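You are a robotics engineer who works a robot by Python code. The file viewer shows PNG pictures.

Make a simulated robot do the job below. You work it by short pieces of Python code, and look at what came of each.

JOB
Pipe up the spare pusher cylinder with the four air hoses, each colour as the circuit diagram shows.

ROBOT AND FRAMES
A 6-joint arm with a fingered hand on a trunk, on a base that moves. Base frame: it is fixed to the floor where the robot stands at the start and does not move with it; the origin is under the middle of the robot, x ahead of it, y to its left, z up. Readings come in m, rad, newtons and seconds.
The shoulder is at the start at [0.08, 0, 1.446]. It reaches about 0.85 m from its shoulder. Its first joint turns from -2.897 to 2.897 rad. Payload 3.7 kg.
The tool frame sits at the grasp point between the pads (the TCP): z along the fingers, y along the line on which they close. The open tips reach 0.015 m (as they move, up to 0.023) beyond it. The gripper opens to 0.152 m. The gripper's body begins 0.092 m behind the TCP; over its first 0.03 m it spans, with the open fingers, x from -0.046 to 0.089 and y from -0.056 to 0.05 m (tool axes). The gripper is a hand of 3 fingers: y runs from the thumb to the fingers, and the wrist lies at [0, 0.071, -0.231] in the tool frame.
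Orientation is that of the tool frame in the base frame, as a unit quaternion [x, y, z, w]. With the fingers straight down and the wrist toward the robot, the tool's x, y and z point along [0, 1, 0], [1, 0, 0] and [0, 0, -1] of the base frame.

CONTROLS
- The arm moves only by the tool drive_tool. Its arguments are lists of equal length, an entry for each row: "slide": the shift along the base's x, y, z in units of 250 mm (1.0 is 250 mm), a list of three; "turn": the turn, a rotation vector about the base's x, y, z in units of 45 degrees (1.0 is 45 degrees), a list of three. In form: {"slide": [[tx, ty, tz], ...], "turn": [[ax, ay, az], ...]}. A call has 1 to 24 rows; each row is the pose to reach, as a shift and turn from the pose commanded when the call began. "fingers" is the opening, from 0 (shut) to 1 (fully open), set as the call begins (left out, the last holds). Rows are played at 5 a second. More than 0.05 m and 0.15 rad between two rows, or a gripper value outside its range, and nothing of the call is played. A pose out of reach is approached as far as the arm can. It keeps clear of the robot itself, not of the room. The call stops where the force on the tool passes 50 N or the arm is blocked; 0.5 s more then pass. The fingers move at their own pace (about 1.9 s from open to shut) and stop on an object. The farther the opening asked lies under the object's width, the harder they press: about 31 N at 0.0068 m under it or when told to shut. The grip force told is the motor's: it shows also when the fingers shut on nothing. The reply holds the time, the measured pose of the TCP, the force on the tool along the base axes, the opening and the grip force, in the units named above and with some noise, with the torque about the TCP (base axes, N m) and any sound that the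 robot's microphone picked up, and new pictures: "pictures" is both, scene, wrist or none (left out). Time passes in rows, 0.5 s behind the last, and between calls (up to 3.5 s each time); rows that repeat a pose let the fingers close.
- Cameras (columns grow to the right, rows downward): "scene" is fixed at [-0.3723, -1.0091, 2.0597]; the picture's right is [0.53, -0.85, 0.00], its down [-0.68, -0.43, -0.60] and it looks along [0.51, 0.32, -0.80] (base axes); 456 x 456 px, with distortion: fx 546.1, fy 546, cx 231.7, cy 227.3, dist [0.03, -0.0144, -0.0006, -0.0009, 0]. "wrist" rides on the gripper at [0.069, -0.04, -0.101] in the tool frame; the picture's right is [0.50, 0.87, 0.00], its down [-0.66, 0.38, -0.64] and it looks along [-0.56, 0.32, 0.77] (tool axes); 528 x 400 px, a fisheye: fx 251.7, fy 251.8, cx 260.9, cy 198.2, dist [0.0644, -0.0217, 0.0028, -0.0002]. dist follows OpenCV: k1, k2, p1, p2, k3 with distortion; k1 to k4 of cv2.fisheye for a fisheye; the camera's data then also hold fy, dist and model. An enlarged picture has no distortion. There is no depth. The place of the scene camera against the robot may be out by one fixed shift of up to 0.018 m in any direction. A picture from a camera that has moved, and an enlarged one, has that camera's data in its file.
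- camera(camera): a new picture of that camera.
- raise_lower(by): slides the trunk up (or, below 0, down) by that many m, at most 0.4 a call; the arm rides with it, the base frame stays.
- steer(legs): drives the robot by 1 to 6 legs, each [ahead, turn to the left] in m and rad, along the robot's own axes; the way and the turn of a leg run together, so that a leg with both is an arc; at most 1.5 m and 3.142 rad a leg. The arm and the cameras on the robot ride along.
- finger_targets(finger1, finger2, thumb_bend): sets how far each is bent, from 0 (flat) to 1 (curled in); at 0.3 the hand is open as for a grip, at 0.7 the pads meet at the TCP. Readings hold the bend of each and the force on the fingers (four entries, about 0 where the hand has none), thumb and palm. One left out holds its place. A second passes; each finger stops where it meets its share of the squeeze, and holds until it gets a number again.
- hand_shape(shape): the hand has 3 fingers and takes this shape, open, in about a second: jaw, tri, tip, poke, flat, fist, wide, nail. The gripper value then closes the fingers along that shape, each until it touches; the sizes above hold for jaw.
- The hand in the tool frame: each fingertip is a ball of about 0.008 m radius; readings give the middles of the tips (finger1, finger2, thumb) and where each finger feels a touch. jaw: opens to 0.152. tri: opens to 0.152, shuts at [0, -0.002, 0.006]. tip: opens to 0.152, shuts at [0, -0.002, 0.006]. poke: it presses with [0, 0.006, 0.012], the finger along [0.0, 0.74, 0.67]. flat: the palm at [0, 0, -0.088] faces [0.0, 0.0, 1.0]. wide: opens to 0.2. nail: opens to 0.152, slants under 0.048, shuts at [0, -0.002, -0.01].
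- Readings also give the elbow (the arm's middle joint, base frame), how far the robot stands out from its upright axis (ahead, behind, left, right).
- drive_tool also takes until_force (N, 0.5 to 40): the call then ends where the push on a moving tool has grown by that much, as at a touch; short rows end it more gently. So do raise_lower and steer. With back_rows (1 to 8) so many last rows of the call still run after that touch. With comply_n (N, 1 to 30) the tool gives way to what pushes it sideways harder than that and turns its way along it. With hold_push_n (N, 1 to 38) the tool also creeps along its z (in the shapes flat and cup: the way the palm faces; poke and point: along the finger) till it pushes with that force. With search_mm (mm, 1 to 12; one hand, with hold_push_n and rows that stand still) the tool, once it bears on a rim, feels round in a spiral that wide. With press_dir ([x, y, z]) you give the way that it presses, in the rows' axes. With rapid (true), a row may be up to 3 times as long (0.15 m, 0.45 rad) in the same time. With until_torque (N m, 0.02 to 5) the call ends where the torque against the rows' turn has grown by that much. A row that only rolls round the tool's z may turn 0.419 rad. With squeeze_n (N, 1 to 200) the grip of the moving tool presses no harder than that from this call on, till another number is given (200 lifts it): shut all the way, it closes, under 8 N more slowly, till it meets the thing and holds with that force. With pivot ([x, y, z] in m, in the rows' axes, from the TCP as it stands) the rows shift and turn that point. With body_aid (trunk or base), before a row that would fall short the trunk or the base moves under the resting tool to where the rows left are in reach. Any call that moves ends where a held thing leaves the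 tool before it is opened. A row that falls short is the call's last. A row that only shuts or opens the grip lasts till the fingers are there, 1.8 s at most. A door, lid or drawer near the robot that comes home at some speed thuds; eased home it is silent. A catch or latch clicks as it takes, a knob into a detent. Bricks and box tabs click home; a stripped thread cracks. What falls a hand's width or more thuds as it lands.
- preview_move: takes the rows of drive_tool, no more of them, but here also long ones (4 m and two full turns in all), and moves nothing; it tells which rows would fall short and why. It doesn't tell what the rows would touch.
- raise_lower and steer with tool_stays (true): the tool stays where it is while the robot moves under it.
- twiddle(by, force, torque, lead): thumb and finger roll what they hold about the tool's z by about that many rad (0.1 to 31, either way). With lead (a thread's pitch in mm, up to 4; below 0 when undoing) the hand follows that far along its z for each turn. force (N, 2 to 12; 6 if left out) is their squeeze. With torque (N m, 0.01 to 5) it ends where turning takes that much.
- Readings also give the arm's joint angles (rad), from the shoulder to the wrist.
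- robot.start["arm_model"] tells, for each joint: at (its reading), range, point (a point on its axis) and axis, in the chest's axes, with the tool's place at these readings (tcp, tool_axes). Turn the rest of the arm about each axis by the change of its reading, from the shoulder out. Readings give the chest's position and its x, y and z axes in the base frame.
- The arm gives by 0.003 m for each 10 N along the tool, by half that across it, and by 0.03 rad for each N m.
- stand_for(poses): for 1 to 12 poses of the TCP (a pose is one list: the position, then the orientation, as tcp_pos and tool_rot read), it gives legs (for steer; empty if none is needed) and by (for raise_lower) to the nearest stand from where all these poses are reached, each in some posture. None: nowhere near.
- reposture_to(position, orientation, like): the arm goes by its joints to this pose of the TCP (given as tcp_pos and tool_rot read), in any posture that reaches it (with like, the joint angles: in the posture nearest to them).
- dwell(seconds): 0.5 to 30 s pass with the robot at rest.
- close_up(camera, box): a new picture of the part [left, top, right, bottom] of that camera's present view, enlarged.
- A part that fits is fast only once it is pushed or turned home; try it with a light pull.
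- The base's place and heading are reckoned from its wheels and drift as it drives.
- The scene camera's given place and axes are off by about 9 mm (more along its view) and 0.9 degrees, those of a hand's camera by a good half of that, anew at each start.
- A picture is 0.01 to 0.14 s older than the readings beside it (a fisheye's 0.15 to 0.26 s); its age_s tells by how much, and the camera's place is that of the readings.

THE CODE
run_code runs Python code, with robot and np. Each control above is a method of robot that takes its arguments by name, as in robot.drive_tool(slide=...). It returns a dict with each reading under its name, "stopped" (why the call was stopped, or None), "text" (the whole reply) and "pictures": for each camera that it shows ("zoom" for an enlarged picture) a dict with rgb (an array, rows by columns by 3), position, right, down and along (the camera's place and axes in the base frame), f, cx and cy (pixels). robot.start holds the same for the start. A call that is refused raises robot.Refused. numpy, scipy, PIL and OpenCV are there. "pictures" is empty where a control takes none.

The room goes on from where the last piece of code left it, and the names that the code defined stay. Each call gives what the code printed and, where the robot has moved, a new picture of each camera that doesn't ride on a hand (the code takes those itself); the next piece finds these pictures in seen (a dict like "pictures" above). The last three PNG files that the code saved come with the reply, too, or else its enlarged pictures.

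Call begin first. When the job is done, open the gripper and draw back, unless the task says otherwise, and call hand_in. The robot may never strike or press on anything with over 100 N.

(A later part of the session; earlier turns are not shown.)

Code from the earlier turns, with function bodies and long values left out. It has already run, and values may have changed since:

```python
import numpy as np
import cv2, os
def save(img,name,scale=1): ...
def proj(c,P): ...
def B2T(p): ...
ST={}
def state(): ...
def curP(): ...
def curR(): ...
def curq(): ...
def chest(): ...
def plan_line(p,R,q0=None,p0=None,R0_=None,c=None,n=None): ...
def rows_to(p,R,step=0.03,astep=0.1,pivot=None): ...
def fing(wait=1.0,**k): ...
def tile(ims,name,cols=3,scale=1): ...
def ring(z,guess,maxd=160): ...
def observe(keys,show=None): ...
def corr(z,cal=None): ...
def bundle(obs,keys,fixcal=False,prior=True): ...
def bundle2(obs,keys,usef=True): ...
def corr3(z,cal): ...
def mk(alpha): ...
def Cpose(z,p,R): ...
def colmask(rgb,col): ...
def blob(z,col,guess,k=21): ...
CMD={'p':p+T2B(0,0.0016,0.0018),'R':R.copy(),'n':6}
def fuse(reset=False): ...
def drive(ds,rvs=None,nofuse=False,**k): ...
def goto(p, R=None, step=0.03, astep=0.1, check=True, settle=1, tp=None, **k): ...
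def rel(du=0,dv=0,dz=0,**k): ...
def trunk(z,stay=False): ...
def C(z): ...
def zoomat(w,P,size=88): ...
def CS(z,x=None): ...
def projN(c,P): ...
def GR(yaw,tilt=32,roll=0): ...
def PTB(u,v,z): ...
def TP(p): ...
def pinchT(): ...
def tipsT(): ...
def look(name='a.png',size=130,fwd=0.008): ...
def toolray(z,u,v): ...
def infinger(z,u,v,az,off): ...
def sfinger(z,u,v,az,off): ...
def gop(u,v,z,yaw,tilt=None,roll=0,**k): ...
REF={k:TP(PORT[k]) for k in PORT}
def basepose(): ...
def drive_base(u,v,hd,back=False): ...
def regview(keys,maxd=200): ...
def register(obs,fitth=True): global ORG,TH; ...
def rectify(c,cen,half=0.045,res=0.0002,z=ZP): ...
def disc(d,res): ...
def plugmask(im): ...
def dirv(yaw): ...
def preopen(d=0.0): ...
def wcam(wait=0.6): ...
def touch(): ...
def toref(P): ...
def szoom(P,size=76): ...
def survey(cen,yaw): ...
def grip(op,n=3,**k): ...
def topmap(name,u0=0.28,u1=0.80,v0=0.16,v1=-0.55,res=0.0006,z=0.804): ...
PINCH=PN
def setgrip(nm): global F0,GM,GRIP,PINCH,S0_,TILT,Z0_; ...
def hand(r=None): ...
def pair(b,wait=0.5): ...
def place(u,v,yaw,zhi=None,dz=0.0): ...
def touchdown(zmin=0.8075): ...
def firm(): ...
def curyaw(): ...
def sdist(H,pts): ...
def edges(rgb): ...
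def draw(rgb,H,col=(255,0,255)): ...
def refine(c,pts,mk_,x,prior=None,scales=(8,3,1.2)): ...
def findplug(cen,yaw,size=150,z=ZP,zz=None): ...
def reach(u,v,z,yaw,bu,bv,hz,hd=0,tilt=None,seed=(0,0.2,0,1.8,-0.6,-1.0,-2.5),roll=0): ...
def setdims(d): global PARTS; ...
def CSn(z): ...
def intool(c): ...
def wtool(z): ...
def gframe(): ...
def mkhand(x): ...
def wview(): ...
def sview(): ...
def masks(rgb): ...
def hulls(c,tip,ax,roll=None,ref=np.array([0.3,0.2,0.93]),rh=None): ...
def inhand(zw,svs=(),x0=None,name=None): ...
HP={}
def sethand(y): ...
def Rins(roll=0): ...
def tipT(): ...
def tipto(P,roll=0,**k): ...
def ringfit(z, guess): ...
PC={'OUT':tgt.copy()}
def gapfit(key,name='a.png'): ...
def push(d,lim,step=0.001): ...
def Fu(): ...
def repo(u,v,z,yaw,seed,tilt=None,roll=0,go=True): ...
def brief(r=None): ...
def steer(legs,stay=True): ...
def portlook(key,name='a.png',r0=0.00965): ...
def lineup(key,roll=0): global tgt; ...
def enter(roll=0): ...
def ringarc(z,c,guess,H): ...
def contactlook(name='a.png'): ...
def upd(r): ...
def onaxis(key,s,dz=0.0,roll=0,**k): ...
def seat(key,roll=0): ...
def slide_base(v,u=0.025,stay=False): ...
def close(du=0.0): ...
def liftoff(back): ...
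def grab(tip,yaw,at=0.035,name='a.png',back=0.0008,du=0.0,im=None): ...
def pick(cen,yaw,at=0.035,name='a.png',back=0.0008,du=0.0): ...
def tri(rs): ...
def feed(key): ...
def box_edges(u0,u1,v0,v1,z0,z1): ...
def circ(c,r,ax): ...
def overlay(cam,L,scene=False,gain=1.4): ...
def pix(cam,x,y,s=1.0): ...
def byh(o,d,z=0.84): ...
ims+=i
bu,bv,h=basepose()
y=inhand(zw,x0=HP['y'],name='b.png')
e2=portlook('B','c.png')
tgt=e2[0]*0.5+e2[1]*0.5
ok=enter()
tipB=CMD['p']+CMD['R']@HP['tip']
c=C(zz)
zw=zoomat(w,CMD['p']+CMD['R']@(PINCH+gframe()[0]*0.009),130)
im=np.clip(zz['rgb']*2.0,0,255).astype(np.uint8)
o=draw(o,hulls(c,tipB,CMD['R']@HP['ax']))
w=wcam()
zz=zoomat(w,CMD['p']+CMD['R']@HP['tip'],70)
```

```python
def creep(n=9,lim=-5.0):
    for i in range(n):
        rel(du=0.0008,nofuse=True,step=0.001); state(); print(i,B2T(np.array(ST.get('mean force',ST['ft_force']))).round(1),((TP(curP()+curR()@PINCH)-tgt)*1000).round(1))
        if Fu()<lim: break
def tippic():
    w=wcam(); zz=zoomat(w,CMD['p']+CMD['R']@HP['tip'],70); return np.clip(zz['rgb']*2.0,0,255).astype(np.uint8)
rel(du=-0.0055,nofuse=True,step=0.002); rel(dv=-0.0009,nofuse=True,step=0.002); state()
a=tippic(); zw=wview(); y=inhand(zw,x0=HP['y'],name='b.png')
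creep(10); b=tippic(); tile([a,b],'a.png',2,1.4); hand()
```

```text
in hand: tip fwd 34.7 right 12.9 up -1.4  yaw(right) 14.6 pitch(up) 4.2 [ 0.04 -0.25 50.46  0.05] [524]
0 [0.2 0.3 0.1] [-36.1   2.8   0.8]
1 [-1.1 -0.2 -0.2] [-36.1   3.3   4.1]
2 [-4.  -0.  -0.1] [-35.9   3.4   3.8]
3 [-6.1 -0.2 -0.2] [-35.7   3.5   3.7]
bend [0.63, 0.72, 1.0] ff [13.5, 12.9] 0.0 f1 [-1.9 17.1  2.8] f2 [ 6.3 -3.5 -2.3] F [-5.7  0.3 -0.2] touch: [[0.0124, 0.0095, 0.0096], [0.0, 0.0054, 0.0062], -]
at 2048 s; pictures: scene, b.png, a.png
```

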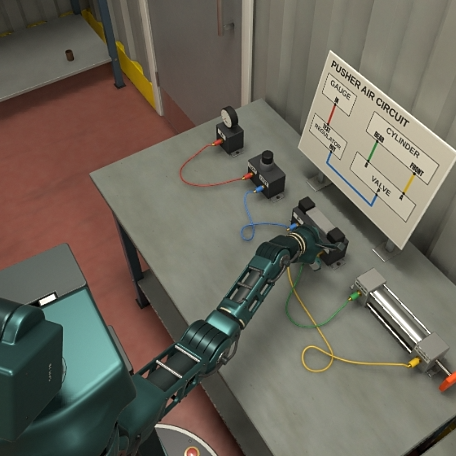

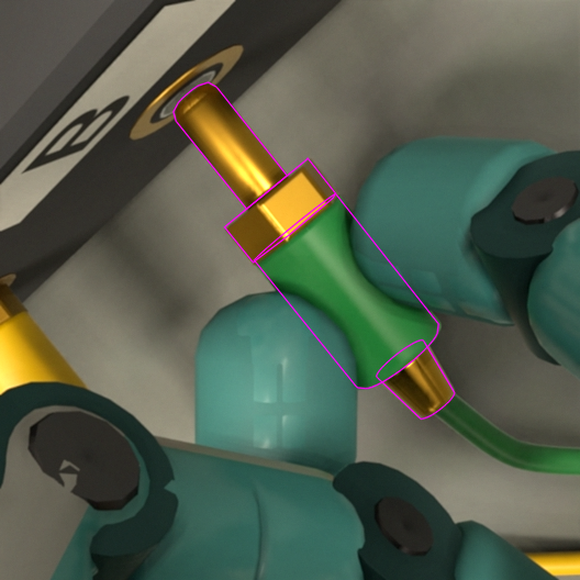

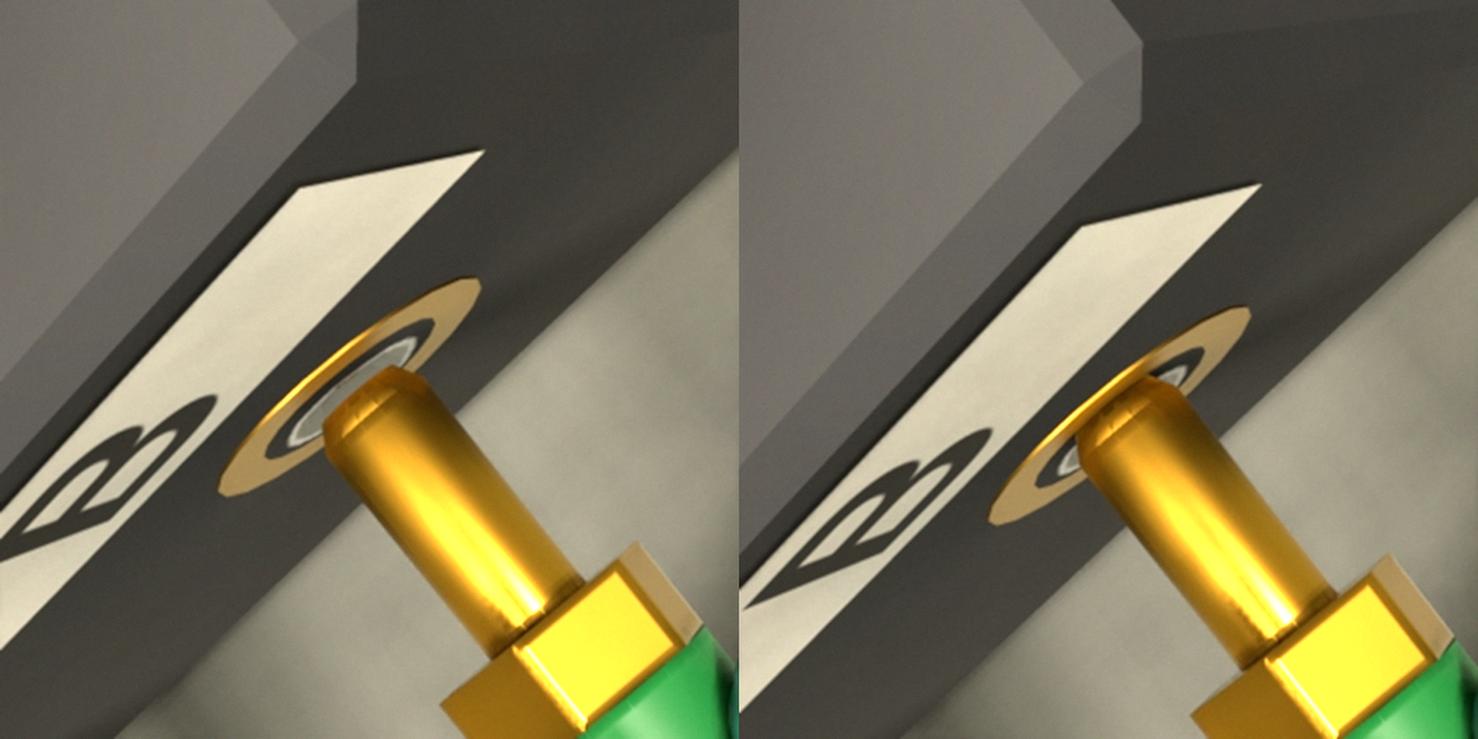

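```python
rel(du=-0.006,nofuse=True,step=0.002); 
for _ in range(3): state(); fuse()
ys=[inhand(wview(),x0=y,name='b.png') for _ in range(3)]; y=np.mean(ys,axis=0); sethand(y)
tipto(REF['B']+[-0.010,0,0],step=0.002); e2=portlook('B','c.png'); tgt=e2[1].copy(); PC['B']=tgt.copy()
tipto(tgt+[-0.003,0,0],step=0.002); a=tippic()
creep(10); b=tippic(); tile([a,b],'a.png',2,1.4); hand()
```

```text
in hand: tip fwd 34.9 right 12.8 up -2.0  yaw(right) 13.5 pitch(up) 2.0 [ 0.03 -0.23 50.22  0.03] [508]
in hand: tip fwd 34.9 right 12.6 up -2.4  yaw(right) 12.9 pitch(up) 0.6 [ 0.04 -0.26 50.2   0.03] [521]
in hand: tip fwd 34.9 right 12.7 up -2.1  yaw(right) 13.3 pitch(up) 1.4 [ 0.03 -0.25 50.56  0.03] [521]
port by plane [ 0.  -0.8  1.8] r 9.65 | by height [0.5 0.1 0. ] | by size [-0.  -0.8  1.8]
0 [ 0.2  0.5 -0.2] [-39.3   4.9   2.1]
1 [ 0.6  0.1 -0.2] [-39.4   4.9   2. ]
2 [ 0.2 -0.  -0.4] [-37.1   4.1   1.9]
3 [ 0.3 -0.3 -0.1] [-37.8   4.    3.9]
4 [ 0.3 -0.4 -0. ] [-37.3   3.8   1.8]
5 [-0.5  0.3 -0.2] [-34.8   4.3   2.5]
6 [-0.   0.2 -0.7] [-34.    4.3   2.1]
7 [-0.6  0.3 -0.5] [-33.8   4.6   1.8]
8 [-1.5  0.3 -0.1] [-30.8   4.4   2.2]
9 [-1.7  0.2 -0.5] [-30.8   4.4   2.3]
bend [0.63, 0.72, 1.0] ff [13.3, 13.3] 0.1 f1 [-1.9 17.1  2.8] f2 [ 6.3 -3.5 -2.3] F [-1.5  0.1 -0.9] touch: [[0.012, 0.0093, 0.0095], [0.0, 0.0054, 0.0075], -]
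at 2068 s; pictures: scene, b.png, c.png, a.png
```

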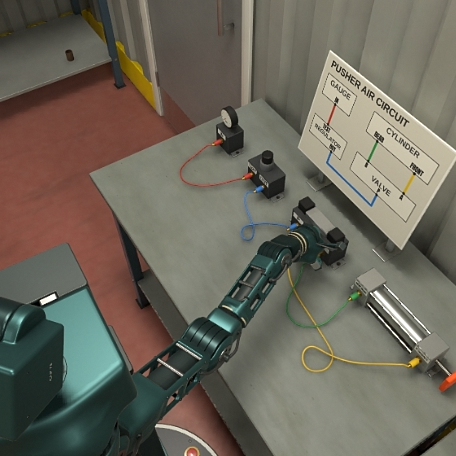

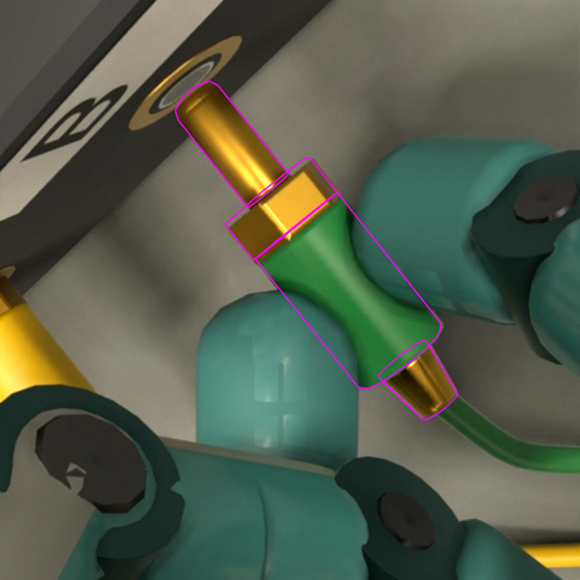

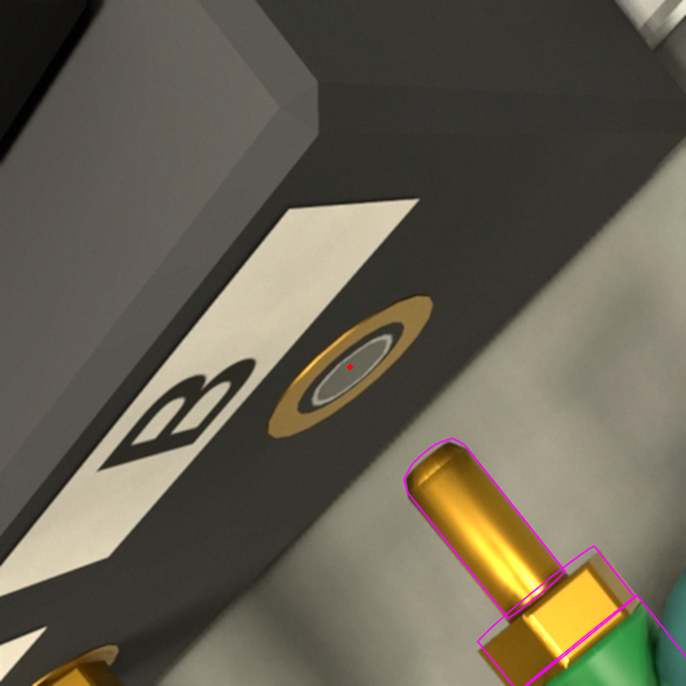

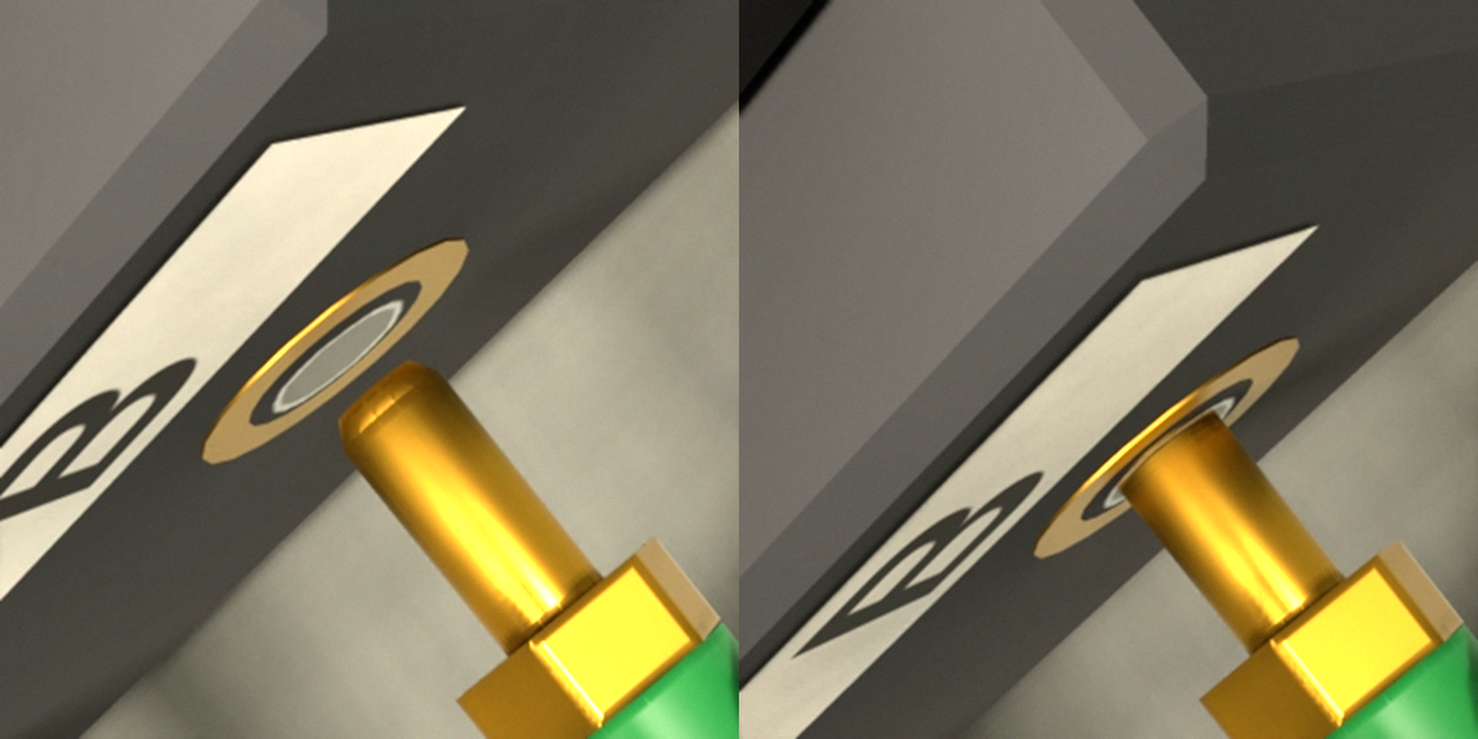

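```python
for i in range(4):
    push(0.003,7)
    d=(TP(curP()+curR()@PINCH)-tgt)[0]
    if Fu()<-6.8 or d>-0.0265: break
snap=seat('B'); print('snap',snap)
```

```text
pinch read [-30.9   5.5   2.6] 
bend [0.63, 0.72, 1.0] ff [13.2, 12.8] 0.1 f1 [-1.9 17.1  2.8] f2 [ 6.3 -3.5 -2.3] F [-4.9 -0.5 -0.1] touch: [[0.0116, 0.0092, 0.0088], [-0.0005, 0.0049, 0.0073], -]
pinch read [-25.5   4.6   2.4] 
bend [0.63, 0.72, 1.0] ff [13.3, 13.1] 0.0 f1 [-1.9 17.1  2.8] f2 [ 6.3 -3.5 -2.3] F [-5.  -0.1 -0.2] touch: [[0.0115, 0.0089, 0.0086], [-0.0007, 0.005, 0.0081], -]
bend [0.61, 0.61, 1.0] ff [0.0, 0.1] 0.0 f1 [-4.9 22.3 -0.9] f2 [ -5.  -22.9  -0.1] F [ 0.  -0.1 -0.2] None
gap 6.6 mm [-0.5 -0.6  0.6  2.1] 242
bend [0.69, 0.69, 1.0] ff [6.5, 5.6] 0.0 f1 [2.8 7.4 0.1] f2 [ 2.9 -7.7  0.7] F [-1.8 -0.7  0.4] touch: [[0.0024, 0.0055, 0.0082], [-0.0034, 0.0043, 0.0091], -]
pinch read [-45.8   1.1   0.3] 
bend [0.69, 0.7, 1.0] ff [6.8, 5.7] 0.0 f1 [2.8 7.4 0.1] f2 [ 2.9 -7.7  0.7] F [-6.3 -0.5  0.2] touch: [[0.0025, 0.0053, 0.0088], [-0.0029, 0.0045, 0.0093], -]
pinch read [-44.    0.6   1.7] 
bend [0.69, 0.7, 1.0] ff [7.4, 5.9] 0.0 f1 [2.8 7.4 0.1] f2 [ 4.3 -6.9 -0.5] F [-10.4  -1.    1.3] touch: [[0.0038, 0.0048, 0.0097], [-0.0035, 0.0053, 0.0089], -]
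pinch read [-43.1   0.8   2.8] 
bend [0.68, 0.69, 1.0] ff [11.9, 6.8] 0.0 f1 [3.4 8.8 1.7] f2 [ 2.3 -8.5  1.7] F [-16.1  -2.1   3.3] touch: [[0.0061, 0.0029, 0.0109], [-0.0056, 0.0017, 0.0112], -]
pinch read [-40.    0.9   1.9] 
bend [0.68, 0.69, 1.0] ff [13.7, 8.4] 0.0 f1 [2.5 9.  2.3] f2 [ 2.5 -7.4  1.5] F [-17.9  -2.    3.1] touch: [[0.0055, 0.0028, 0.0114], [-0.0052, 0.0011, 0.0092], -]
pinch read [-39.5   1.7   1.5] 
bend [0.68, 0.69, 1.0] ff [18.8, 7.2] 0.1 f1 [1.7 9.9 2.3] f2 [ 3.4 -7.9  0.1] F [-24.4  -3.8   5.7] touch: [[0.0068, 0.0033, 0.0118], [-0.006, 0.0019, 0.0101], -]
gap 3.6 mm [ 0.2 -0.4 -0.1  1.8] 230
snap False
at 2099 s; pictures: scene, b.png, a.png, c.png
```

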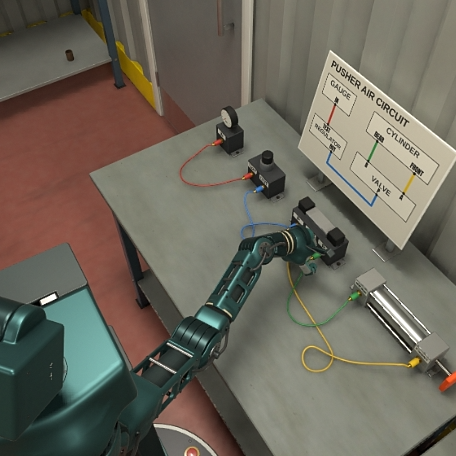

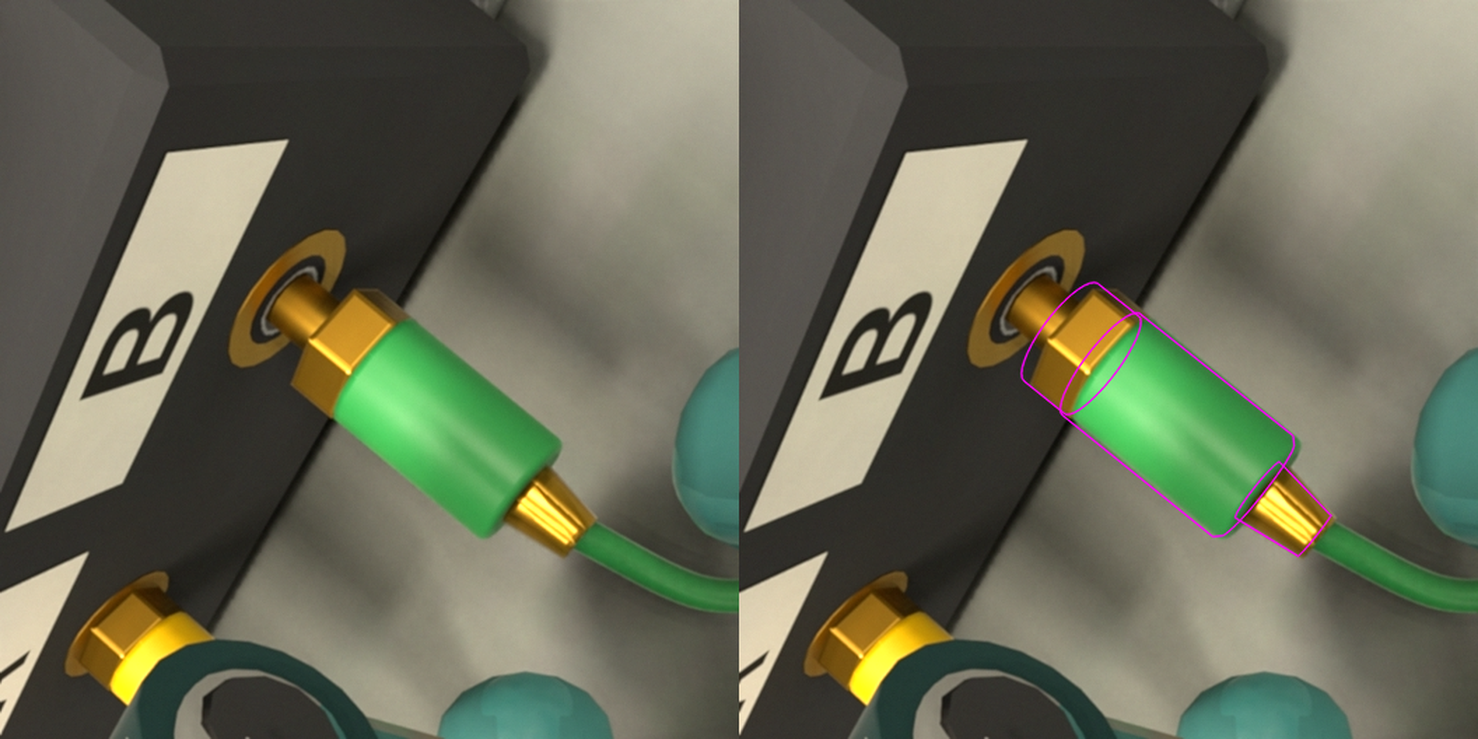

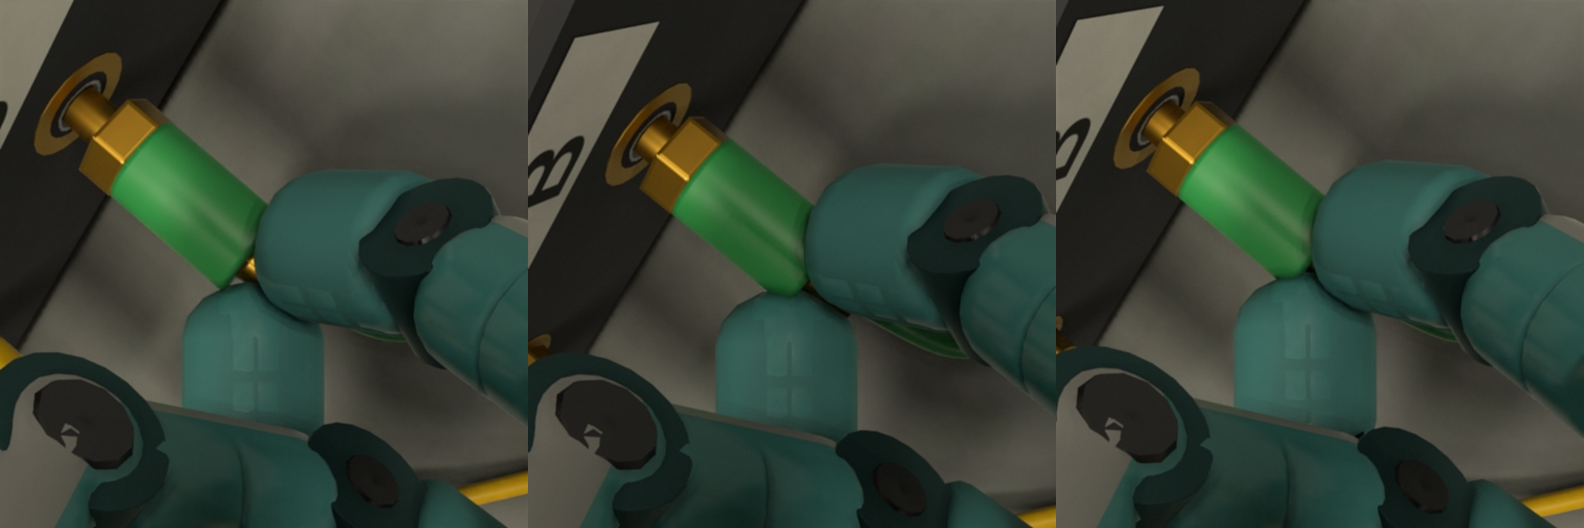

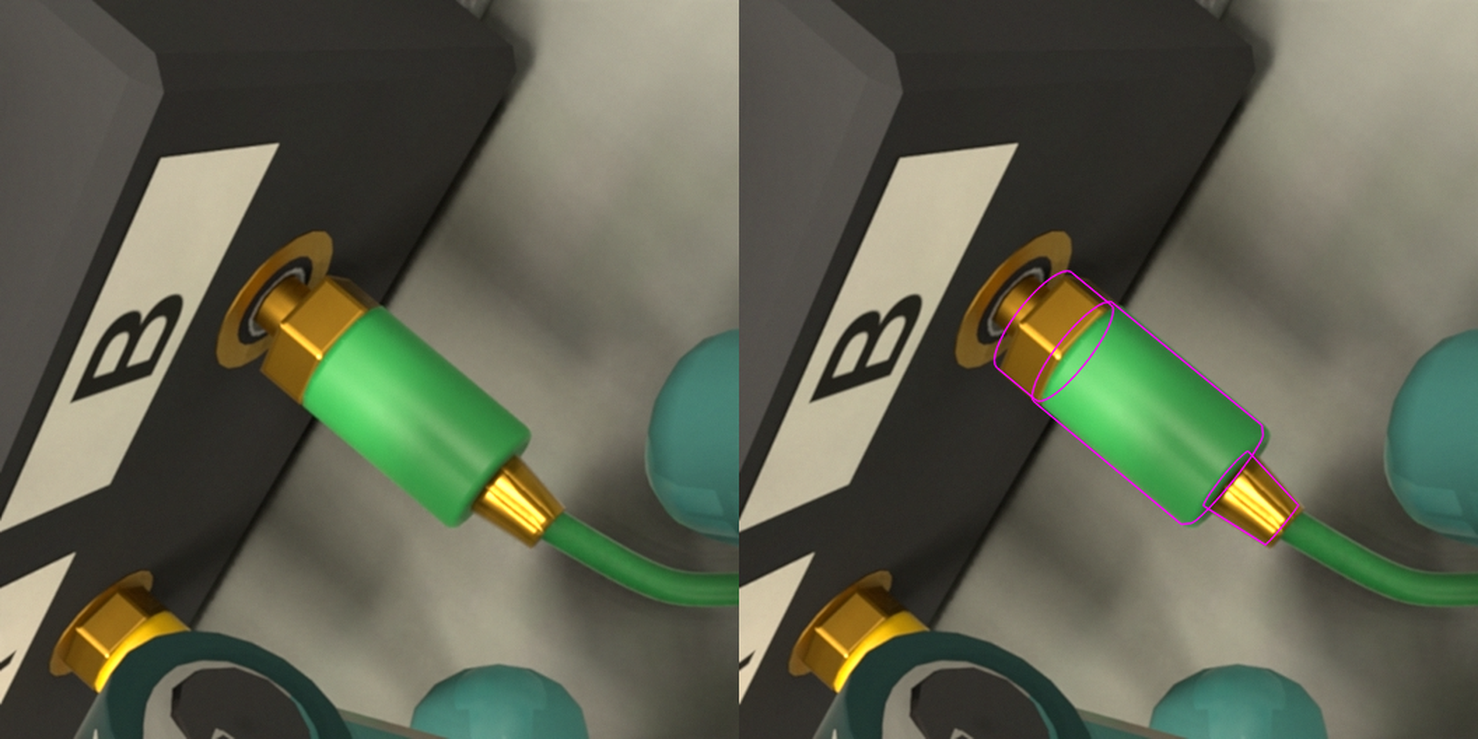

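```python
PC['B']=PC['B']+np.array([0,-0.0008,-0.0016]); tgt=PC['B'].copy()
snap=seat('B'); print('snap',snap)
```

```text
bend [0.61, 0.61, 1.0] ff [0.1, 0.1] 0.0 f1 [-5.7 22.9 -0.6] f2 [ -5.  -22.   -0.2] F [0.3 0.1 0.2] None
gap 3.2 mm [ 0.8 -0.  -0.5  1.7] 206
bend [0.68, 0.69, 1.0] ff [9.1, 9.5] 0.0 f1 [2.7 8.7 0.5] f2 [ 2.7 -8.3  0.6] F [-2.6  0.4  0.4] touch: [[0.0031, 0.0048, 0.0063], [-0.0027, 0.0035, 0.0073], -]
pinch read [-42.9   0.2   0.2] 
bend [0.68, 0.68, 1.0] ff [4.5, 4.0] 0.0 f1 [2.6 9.5 2. ] f2 [  1.7 -10.4   1.1] F [-5.8 -0.9 -0.1] touch: [[0.0041, 0.0046, 0.0085], [-0.0047, 0.0034, 0.0069], -]
pinch read [-39.5   0.6   0.9] 
bend [0.68, 0.68, 1.0] ff [5.1, 4.8] 0.0 f1 [ 1.4 10.2  3. ] f2 [  2.3 -10.2   1.1] F [-11.1  -1.4   0.4] touch: [[0.0046, 0.0026, 0.009], [-0.0051, 0.0019, 0.0081], -]
pinch read [-37.8   1.4  -0.4] 
bend [0.67, 0.68, 1.0] ff [5.6, 6.0] 0.1 f1 [ 2.3 10.6  1.9] f2 [ 2.5 -8.8  1. ] F [-11.2  -1.3   0.6] touch: [[0.0059, 0.0013, 0.0087], [-0.006, 0.0021, 0.0088], -]
   >>> heard: snap
pinch read [-37.6   0.3  -1.3] 
bend [0.68, 0.68, 1.0] ff [13.2, 11.8] 0.0 f1 [3.  8.8 2.6] f2 [ 2.9 -8.9  1.9] F [-16.6  -1.2   2.9] touch: [[0.0051, 0.0014, 0.0086], [-0.005, 0.0023, 0.0094], -]
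pinch read [-35.3   0.6  -1.4] 
bend [0.68, 0.69, 1.0] ff [11.1, 11.4] 0.0 f1 [1.9 9.8 0.7] f2 [ 3.5 -9.  -0.6] F [-16.1  -0.4   0. ] touch: [[0.0056, 0.0018, 0.0081], [-0.0058, 0.0008, 0.0074], -]
pull 4.7 N
gap -1.6 mm [ 1.   0.2 -1.   0.8] 196
snap True
at 2125 s; pictures: scene, b.png, a.png, c.png
```

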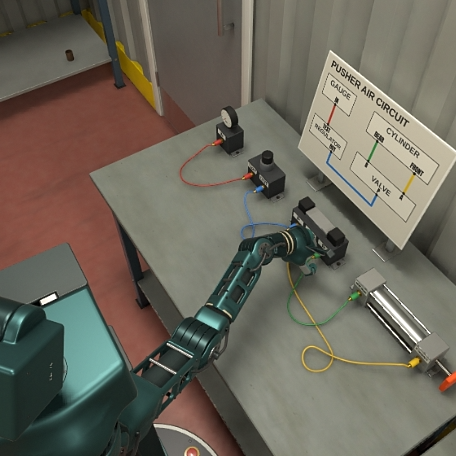

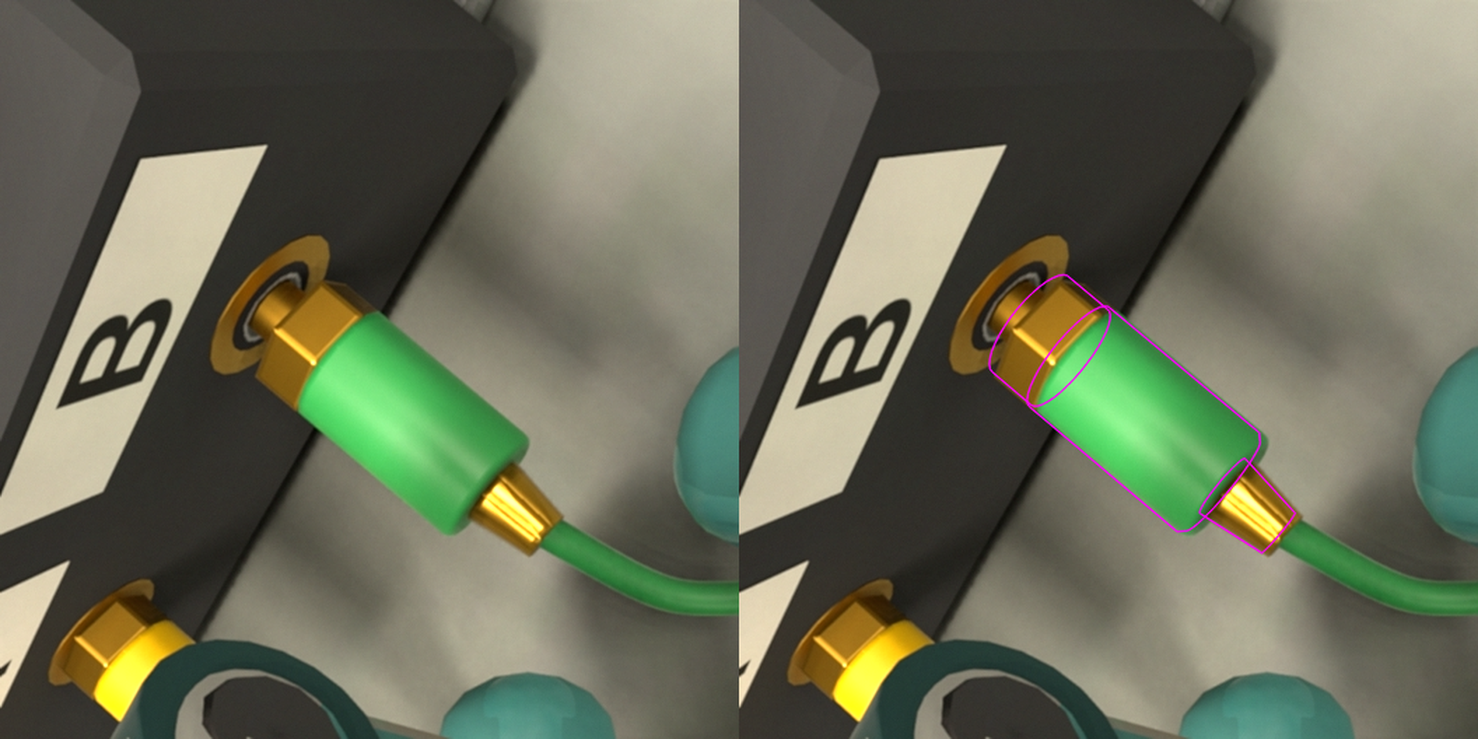

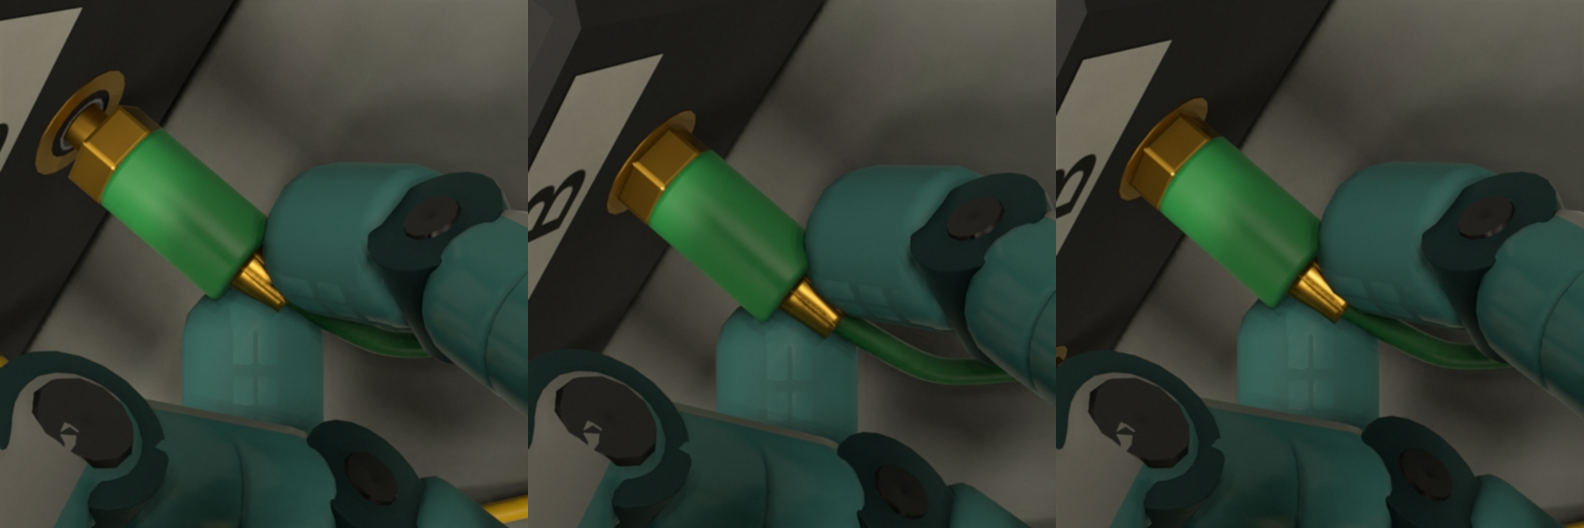

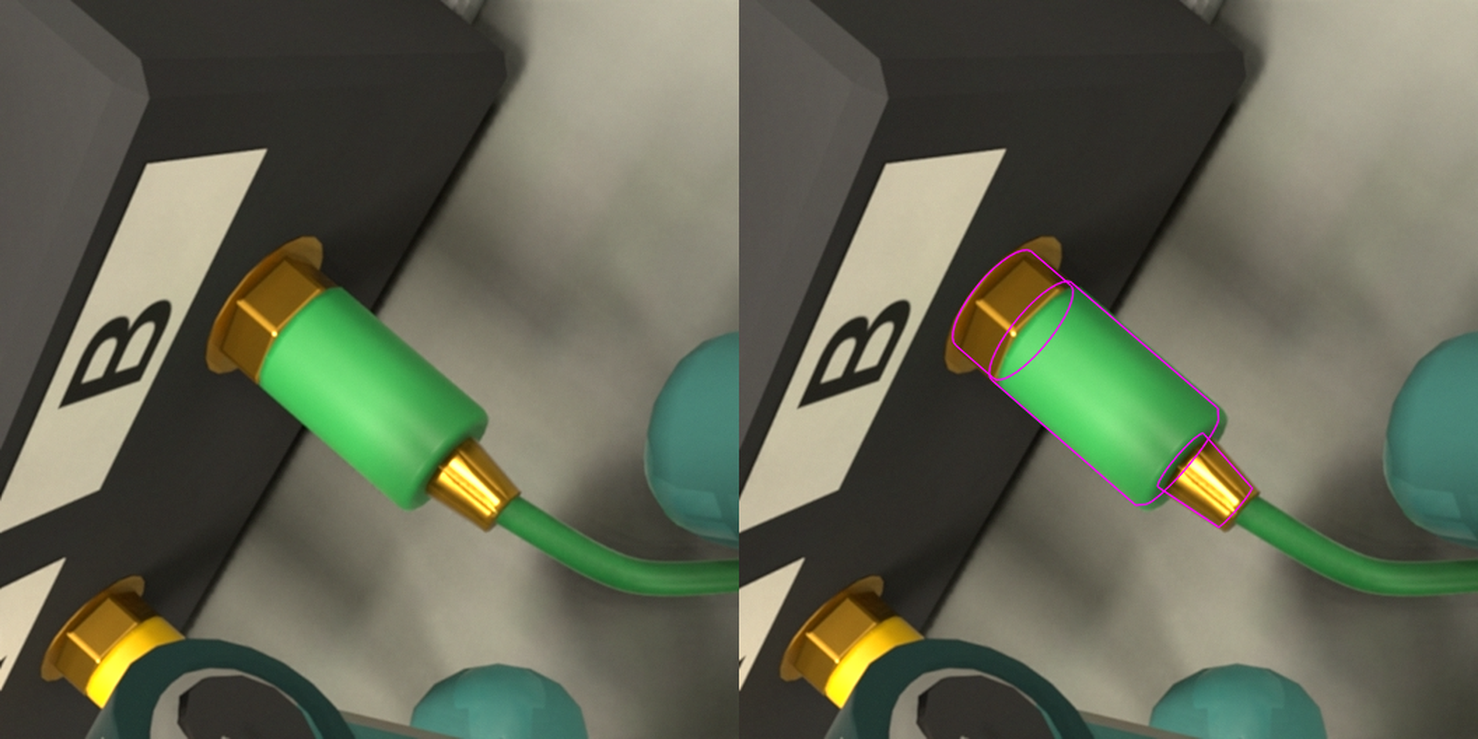

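```python
rel(dz=0.04,du=-0.015,step=0.01); gop(0.55,-0.56,1.0,-5,step=0.015); trunk(1.40); brief()
gop(0.46,-0.70,1.17,-25,step=0.02)
drive([[0,0,0]],nofuse=True,squeeze_n=200); upd(robot.hand_shape(shape='jaw')); drive([[0,0,0]]*4,nofuse=True,fingers=1.0); upd(robot.dwell(seconds=2)); print(ST['opening'],ST['bend'])
slide_base(-0.45,0.02); slide_base(0.05,0.0)
gop(0.33,-0.22,1.2,-60,step=0.02); brief()
upd(robot.dwell(seconds=2))
ims=[szoom(PTB(*(REF[k]+[-0.01,0,0.008])),44)['rgb'] for k in ('IN','TEST','OUT','P','A','B','REAR','FRONT')]
tile(ims,'a.png',4,0.85)
save(robot.close_up(camera='scene',box=[285,45,456,250])['pictures']['zoom']['rgb'],'b.png',1.6)
topmap('c.png',0.30,0.98,0.16,-0.95,0.0008)
```

```text
t 2132.0 pinch [ 0.5511 -0.5611  1.1841] F [ 0.1 -0.2  0.6] q [-2.124, 0.686, 0.0, 1.883, -0.567, -1.433, -2.827] stop None chestz 1.3991
0.1514 [0.3, 0.3, 0.3]
t 2141.4 pinch [ 0.4574 -0.4643  1.1729] F [-0.3  0.1 -0.1] q [-2.011, 0.48, 0.0, 2.316, -0.773, -1.677, -2.883] stop None chestz 1.3982
base [  0.016  -0.458 -89.222]
t 2145.1 pinch [0.4439 0.0319 1.1725] F [-0.3  0.1 -0.1] q [-2.011, 0.48, 0.0, 2.316, -0.773, -1.677, -2.883] stop None chestz 1.3996
base [  0.003   0.033 -88.649]
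Traceback (most recent call last):
  File "code201", line 5, in <module>
    gop(0.33,-0.22,1.2,-60,step=0.02); brief()
    ~~~^^^^^^^^^^^^^^^^^^^^^^^^^^^^^^
  File "code32", line 4, in gop
    def gop(u,v,z,yaw,tilt=None,roll=0,**k): return goto(PTB(u,v,z),GR(yaw,TILT if tilt is None else tilt,roll),tp=PINCH,**k)
                                                    ~~~~^^^^^^^^^^^^^^^^^^^^^^^^^^^^^^^^^^^^^^^^^^^^^^^^^^^^^^^^^^^^^^^^^^^^^
  File "code22", line 23, in goto
    if e>2e-3 or j>0.7 or el<0.885: raise Exception(f'bad path e={e:.4f} jump={j:.2f} elbow={el:.3f} q={q}')
                                    ^^^^^^^^^^^^^^^^^^^^^^^^^^^^^^^^^^^^^^^^^^^^^^^^^^^^^^^^^^^^^^^^^^^^^^^^
Exception: bad path e=0.0151 jump=0.10 elbow=1.105 q=[-1.4588  0.4448  0.      2.5656 -0.9551 -1.8254 -3.002 ]
at 2145 s; pictures: scene
```

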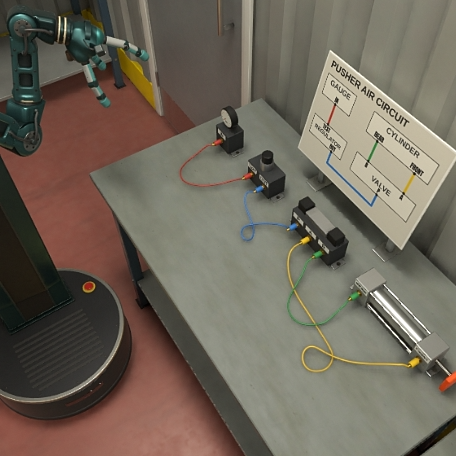

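```python
upd(robot.dwell(seconds=3))
ims=[szoom(PTB(*(REF[k]+[-0.01,0,0.008])),44)['rgb'] for k in ('IN','TEST','OUT','P','A','B','REAR','FRONT')]
tile([np.clip(i*1.3,0,255).astype(np.uint8) for i in ims],'a.png',4,0.85)
save(robot.close_up(camera='scene',box=[270,45,456,250])['pictures']['zoom']['rgb'],'b.png',1.6)
topmap('c.png',0.30,0.98,0.16,-0.95,0.0008); print(ST['opening'])
```

```text
0.1514
at 2148 s; pictures: scene, a.png, b.png, c.png
```

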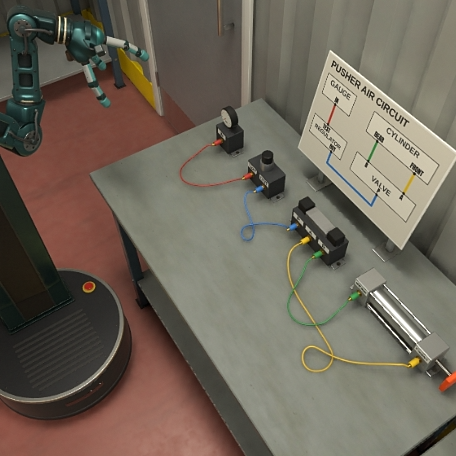

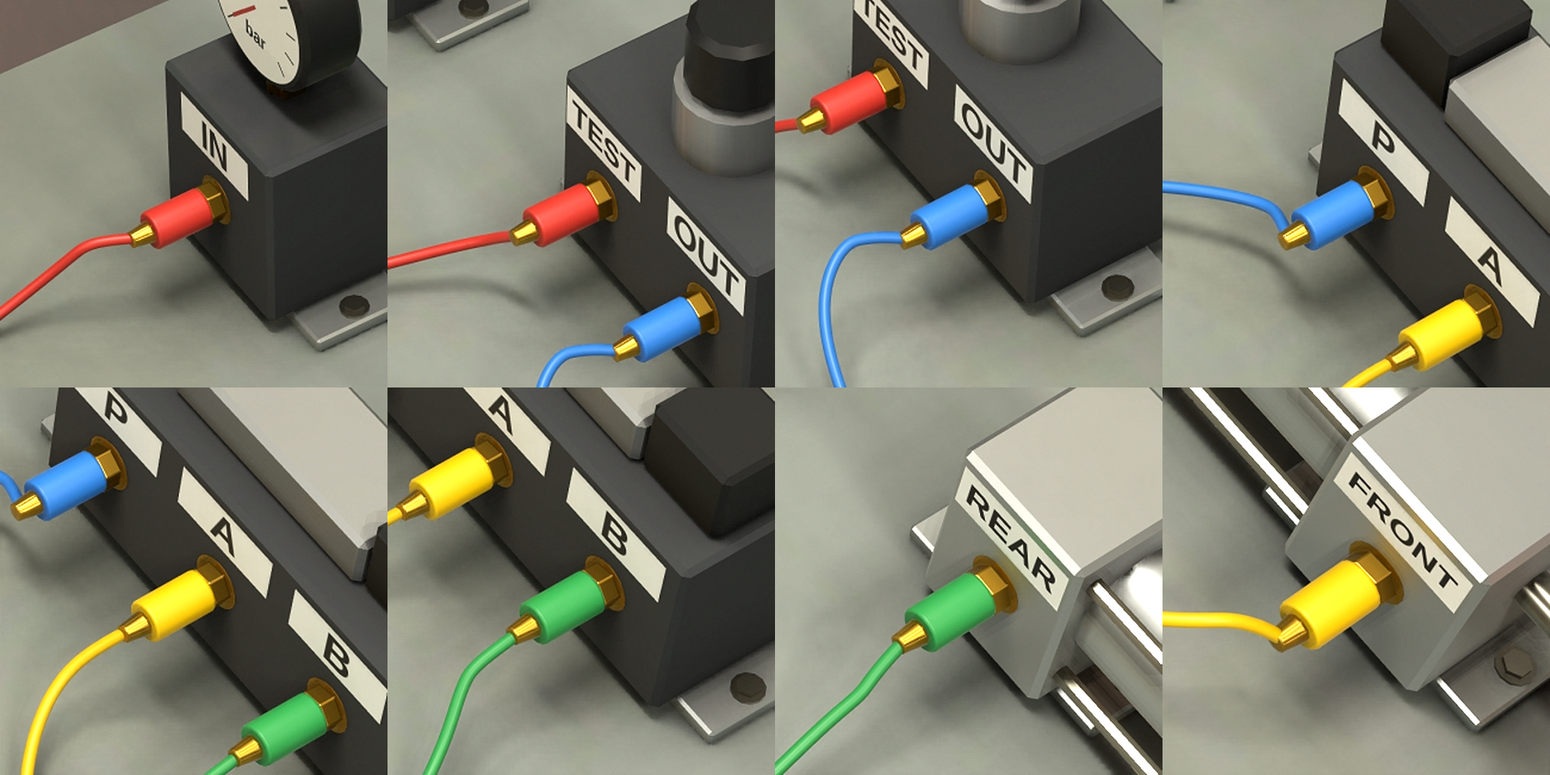

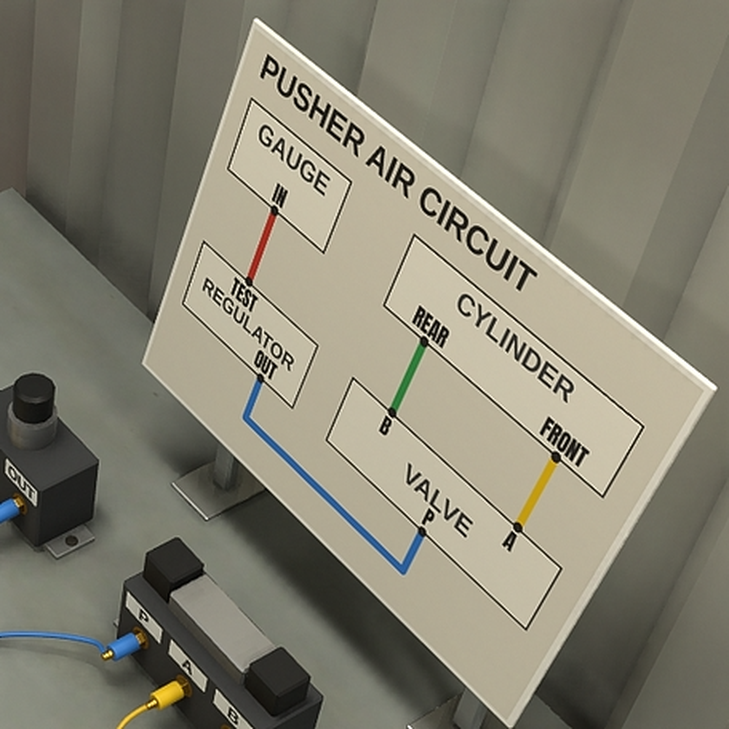

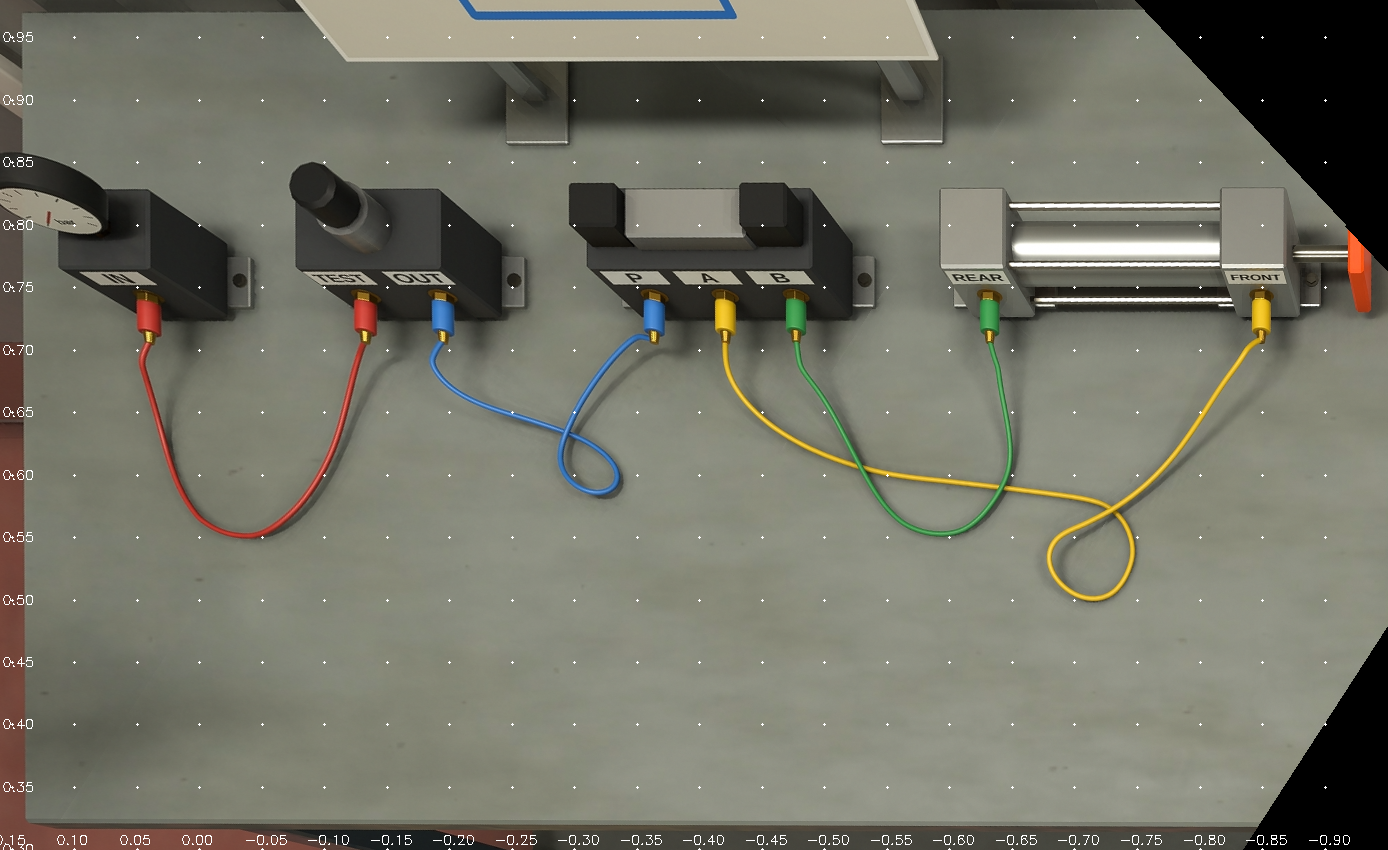

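Request:
hand_in()

```text
Handed in.
```

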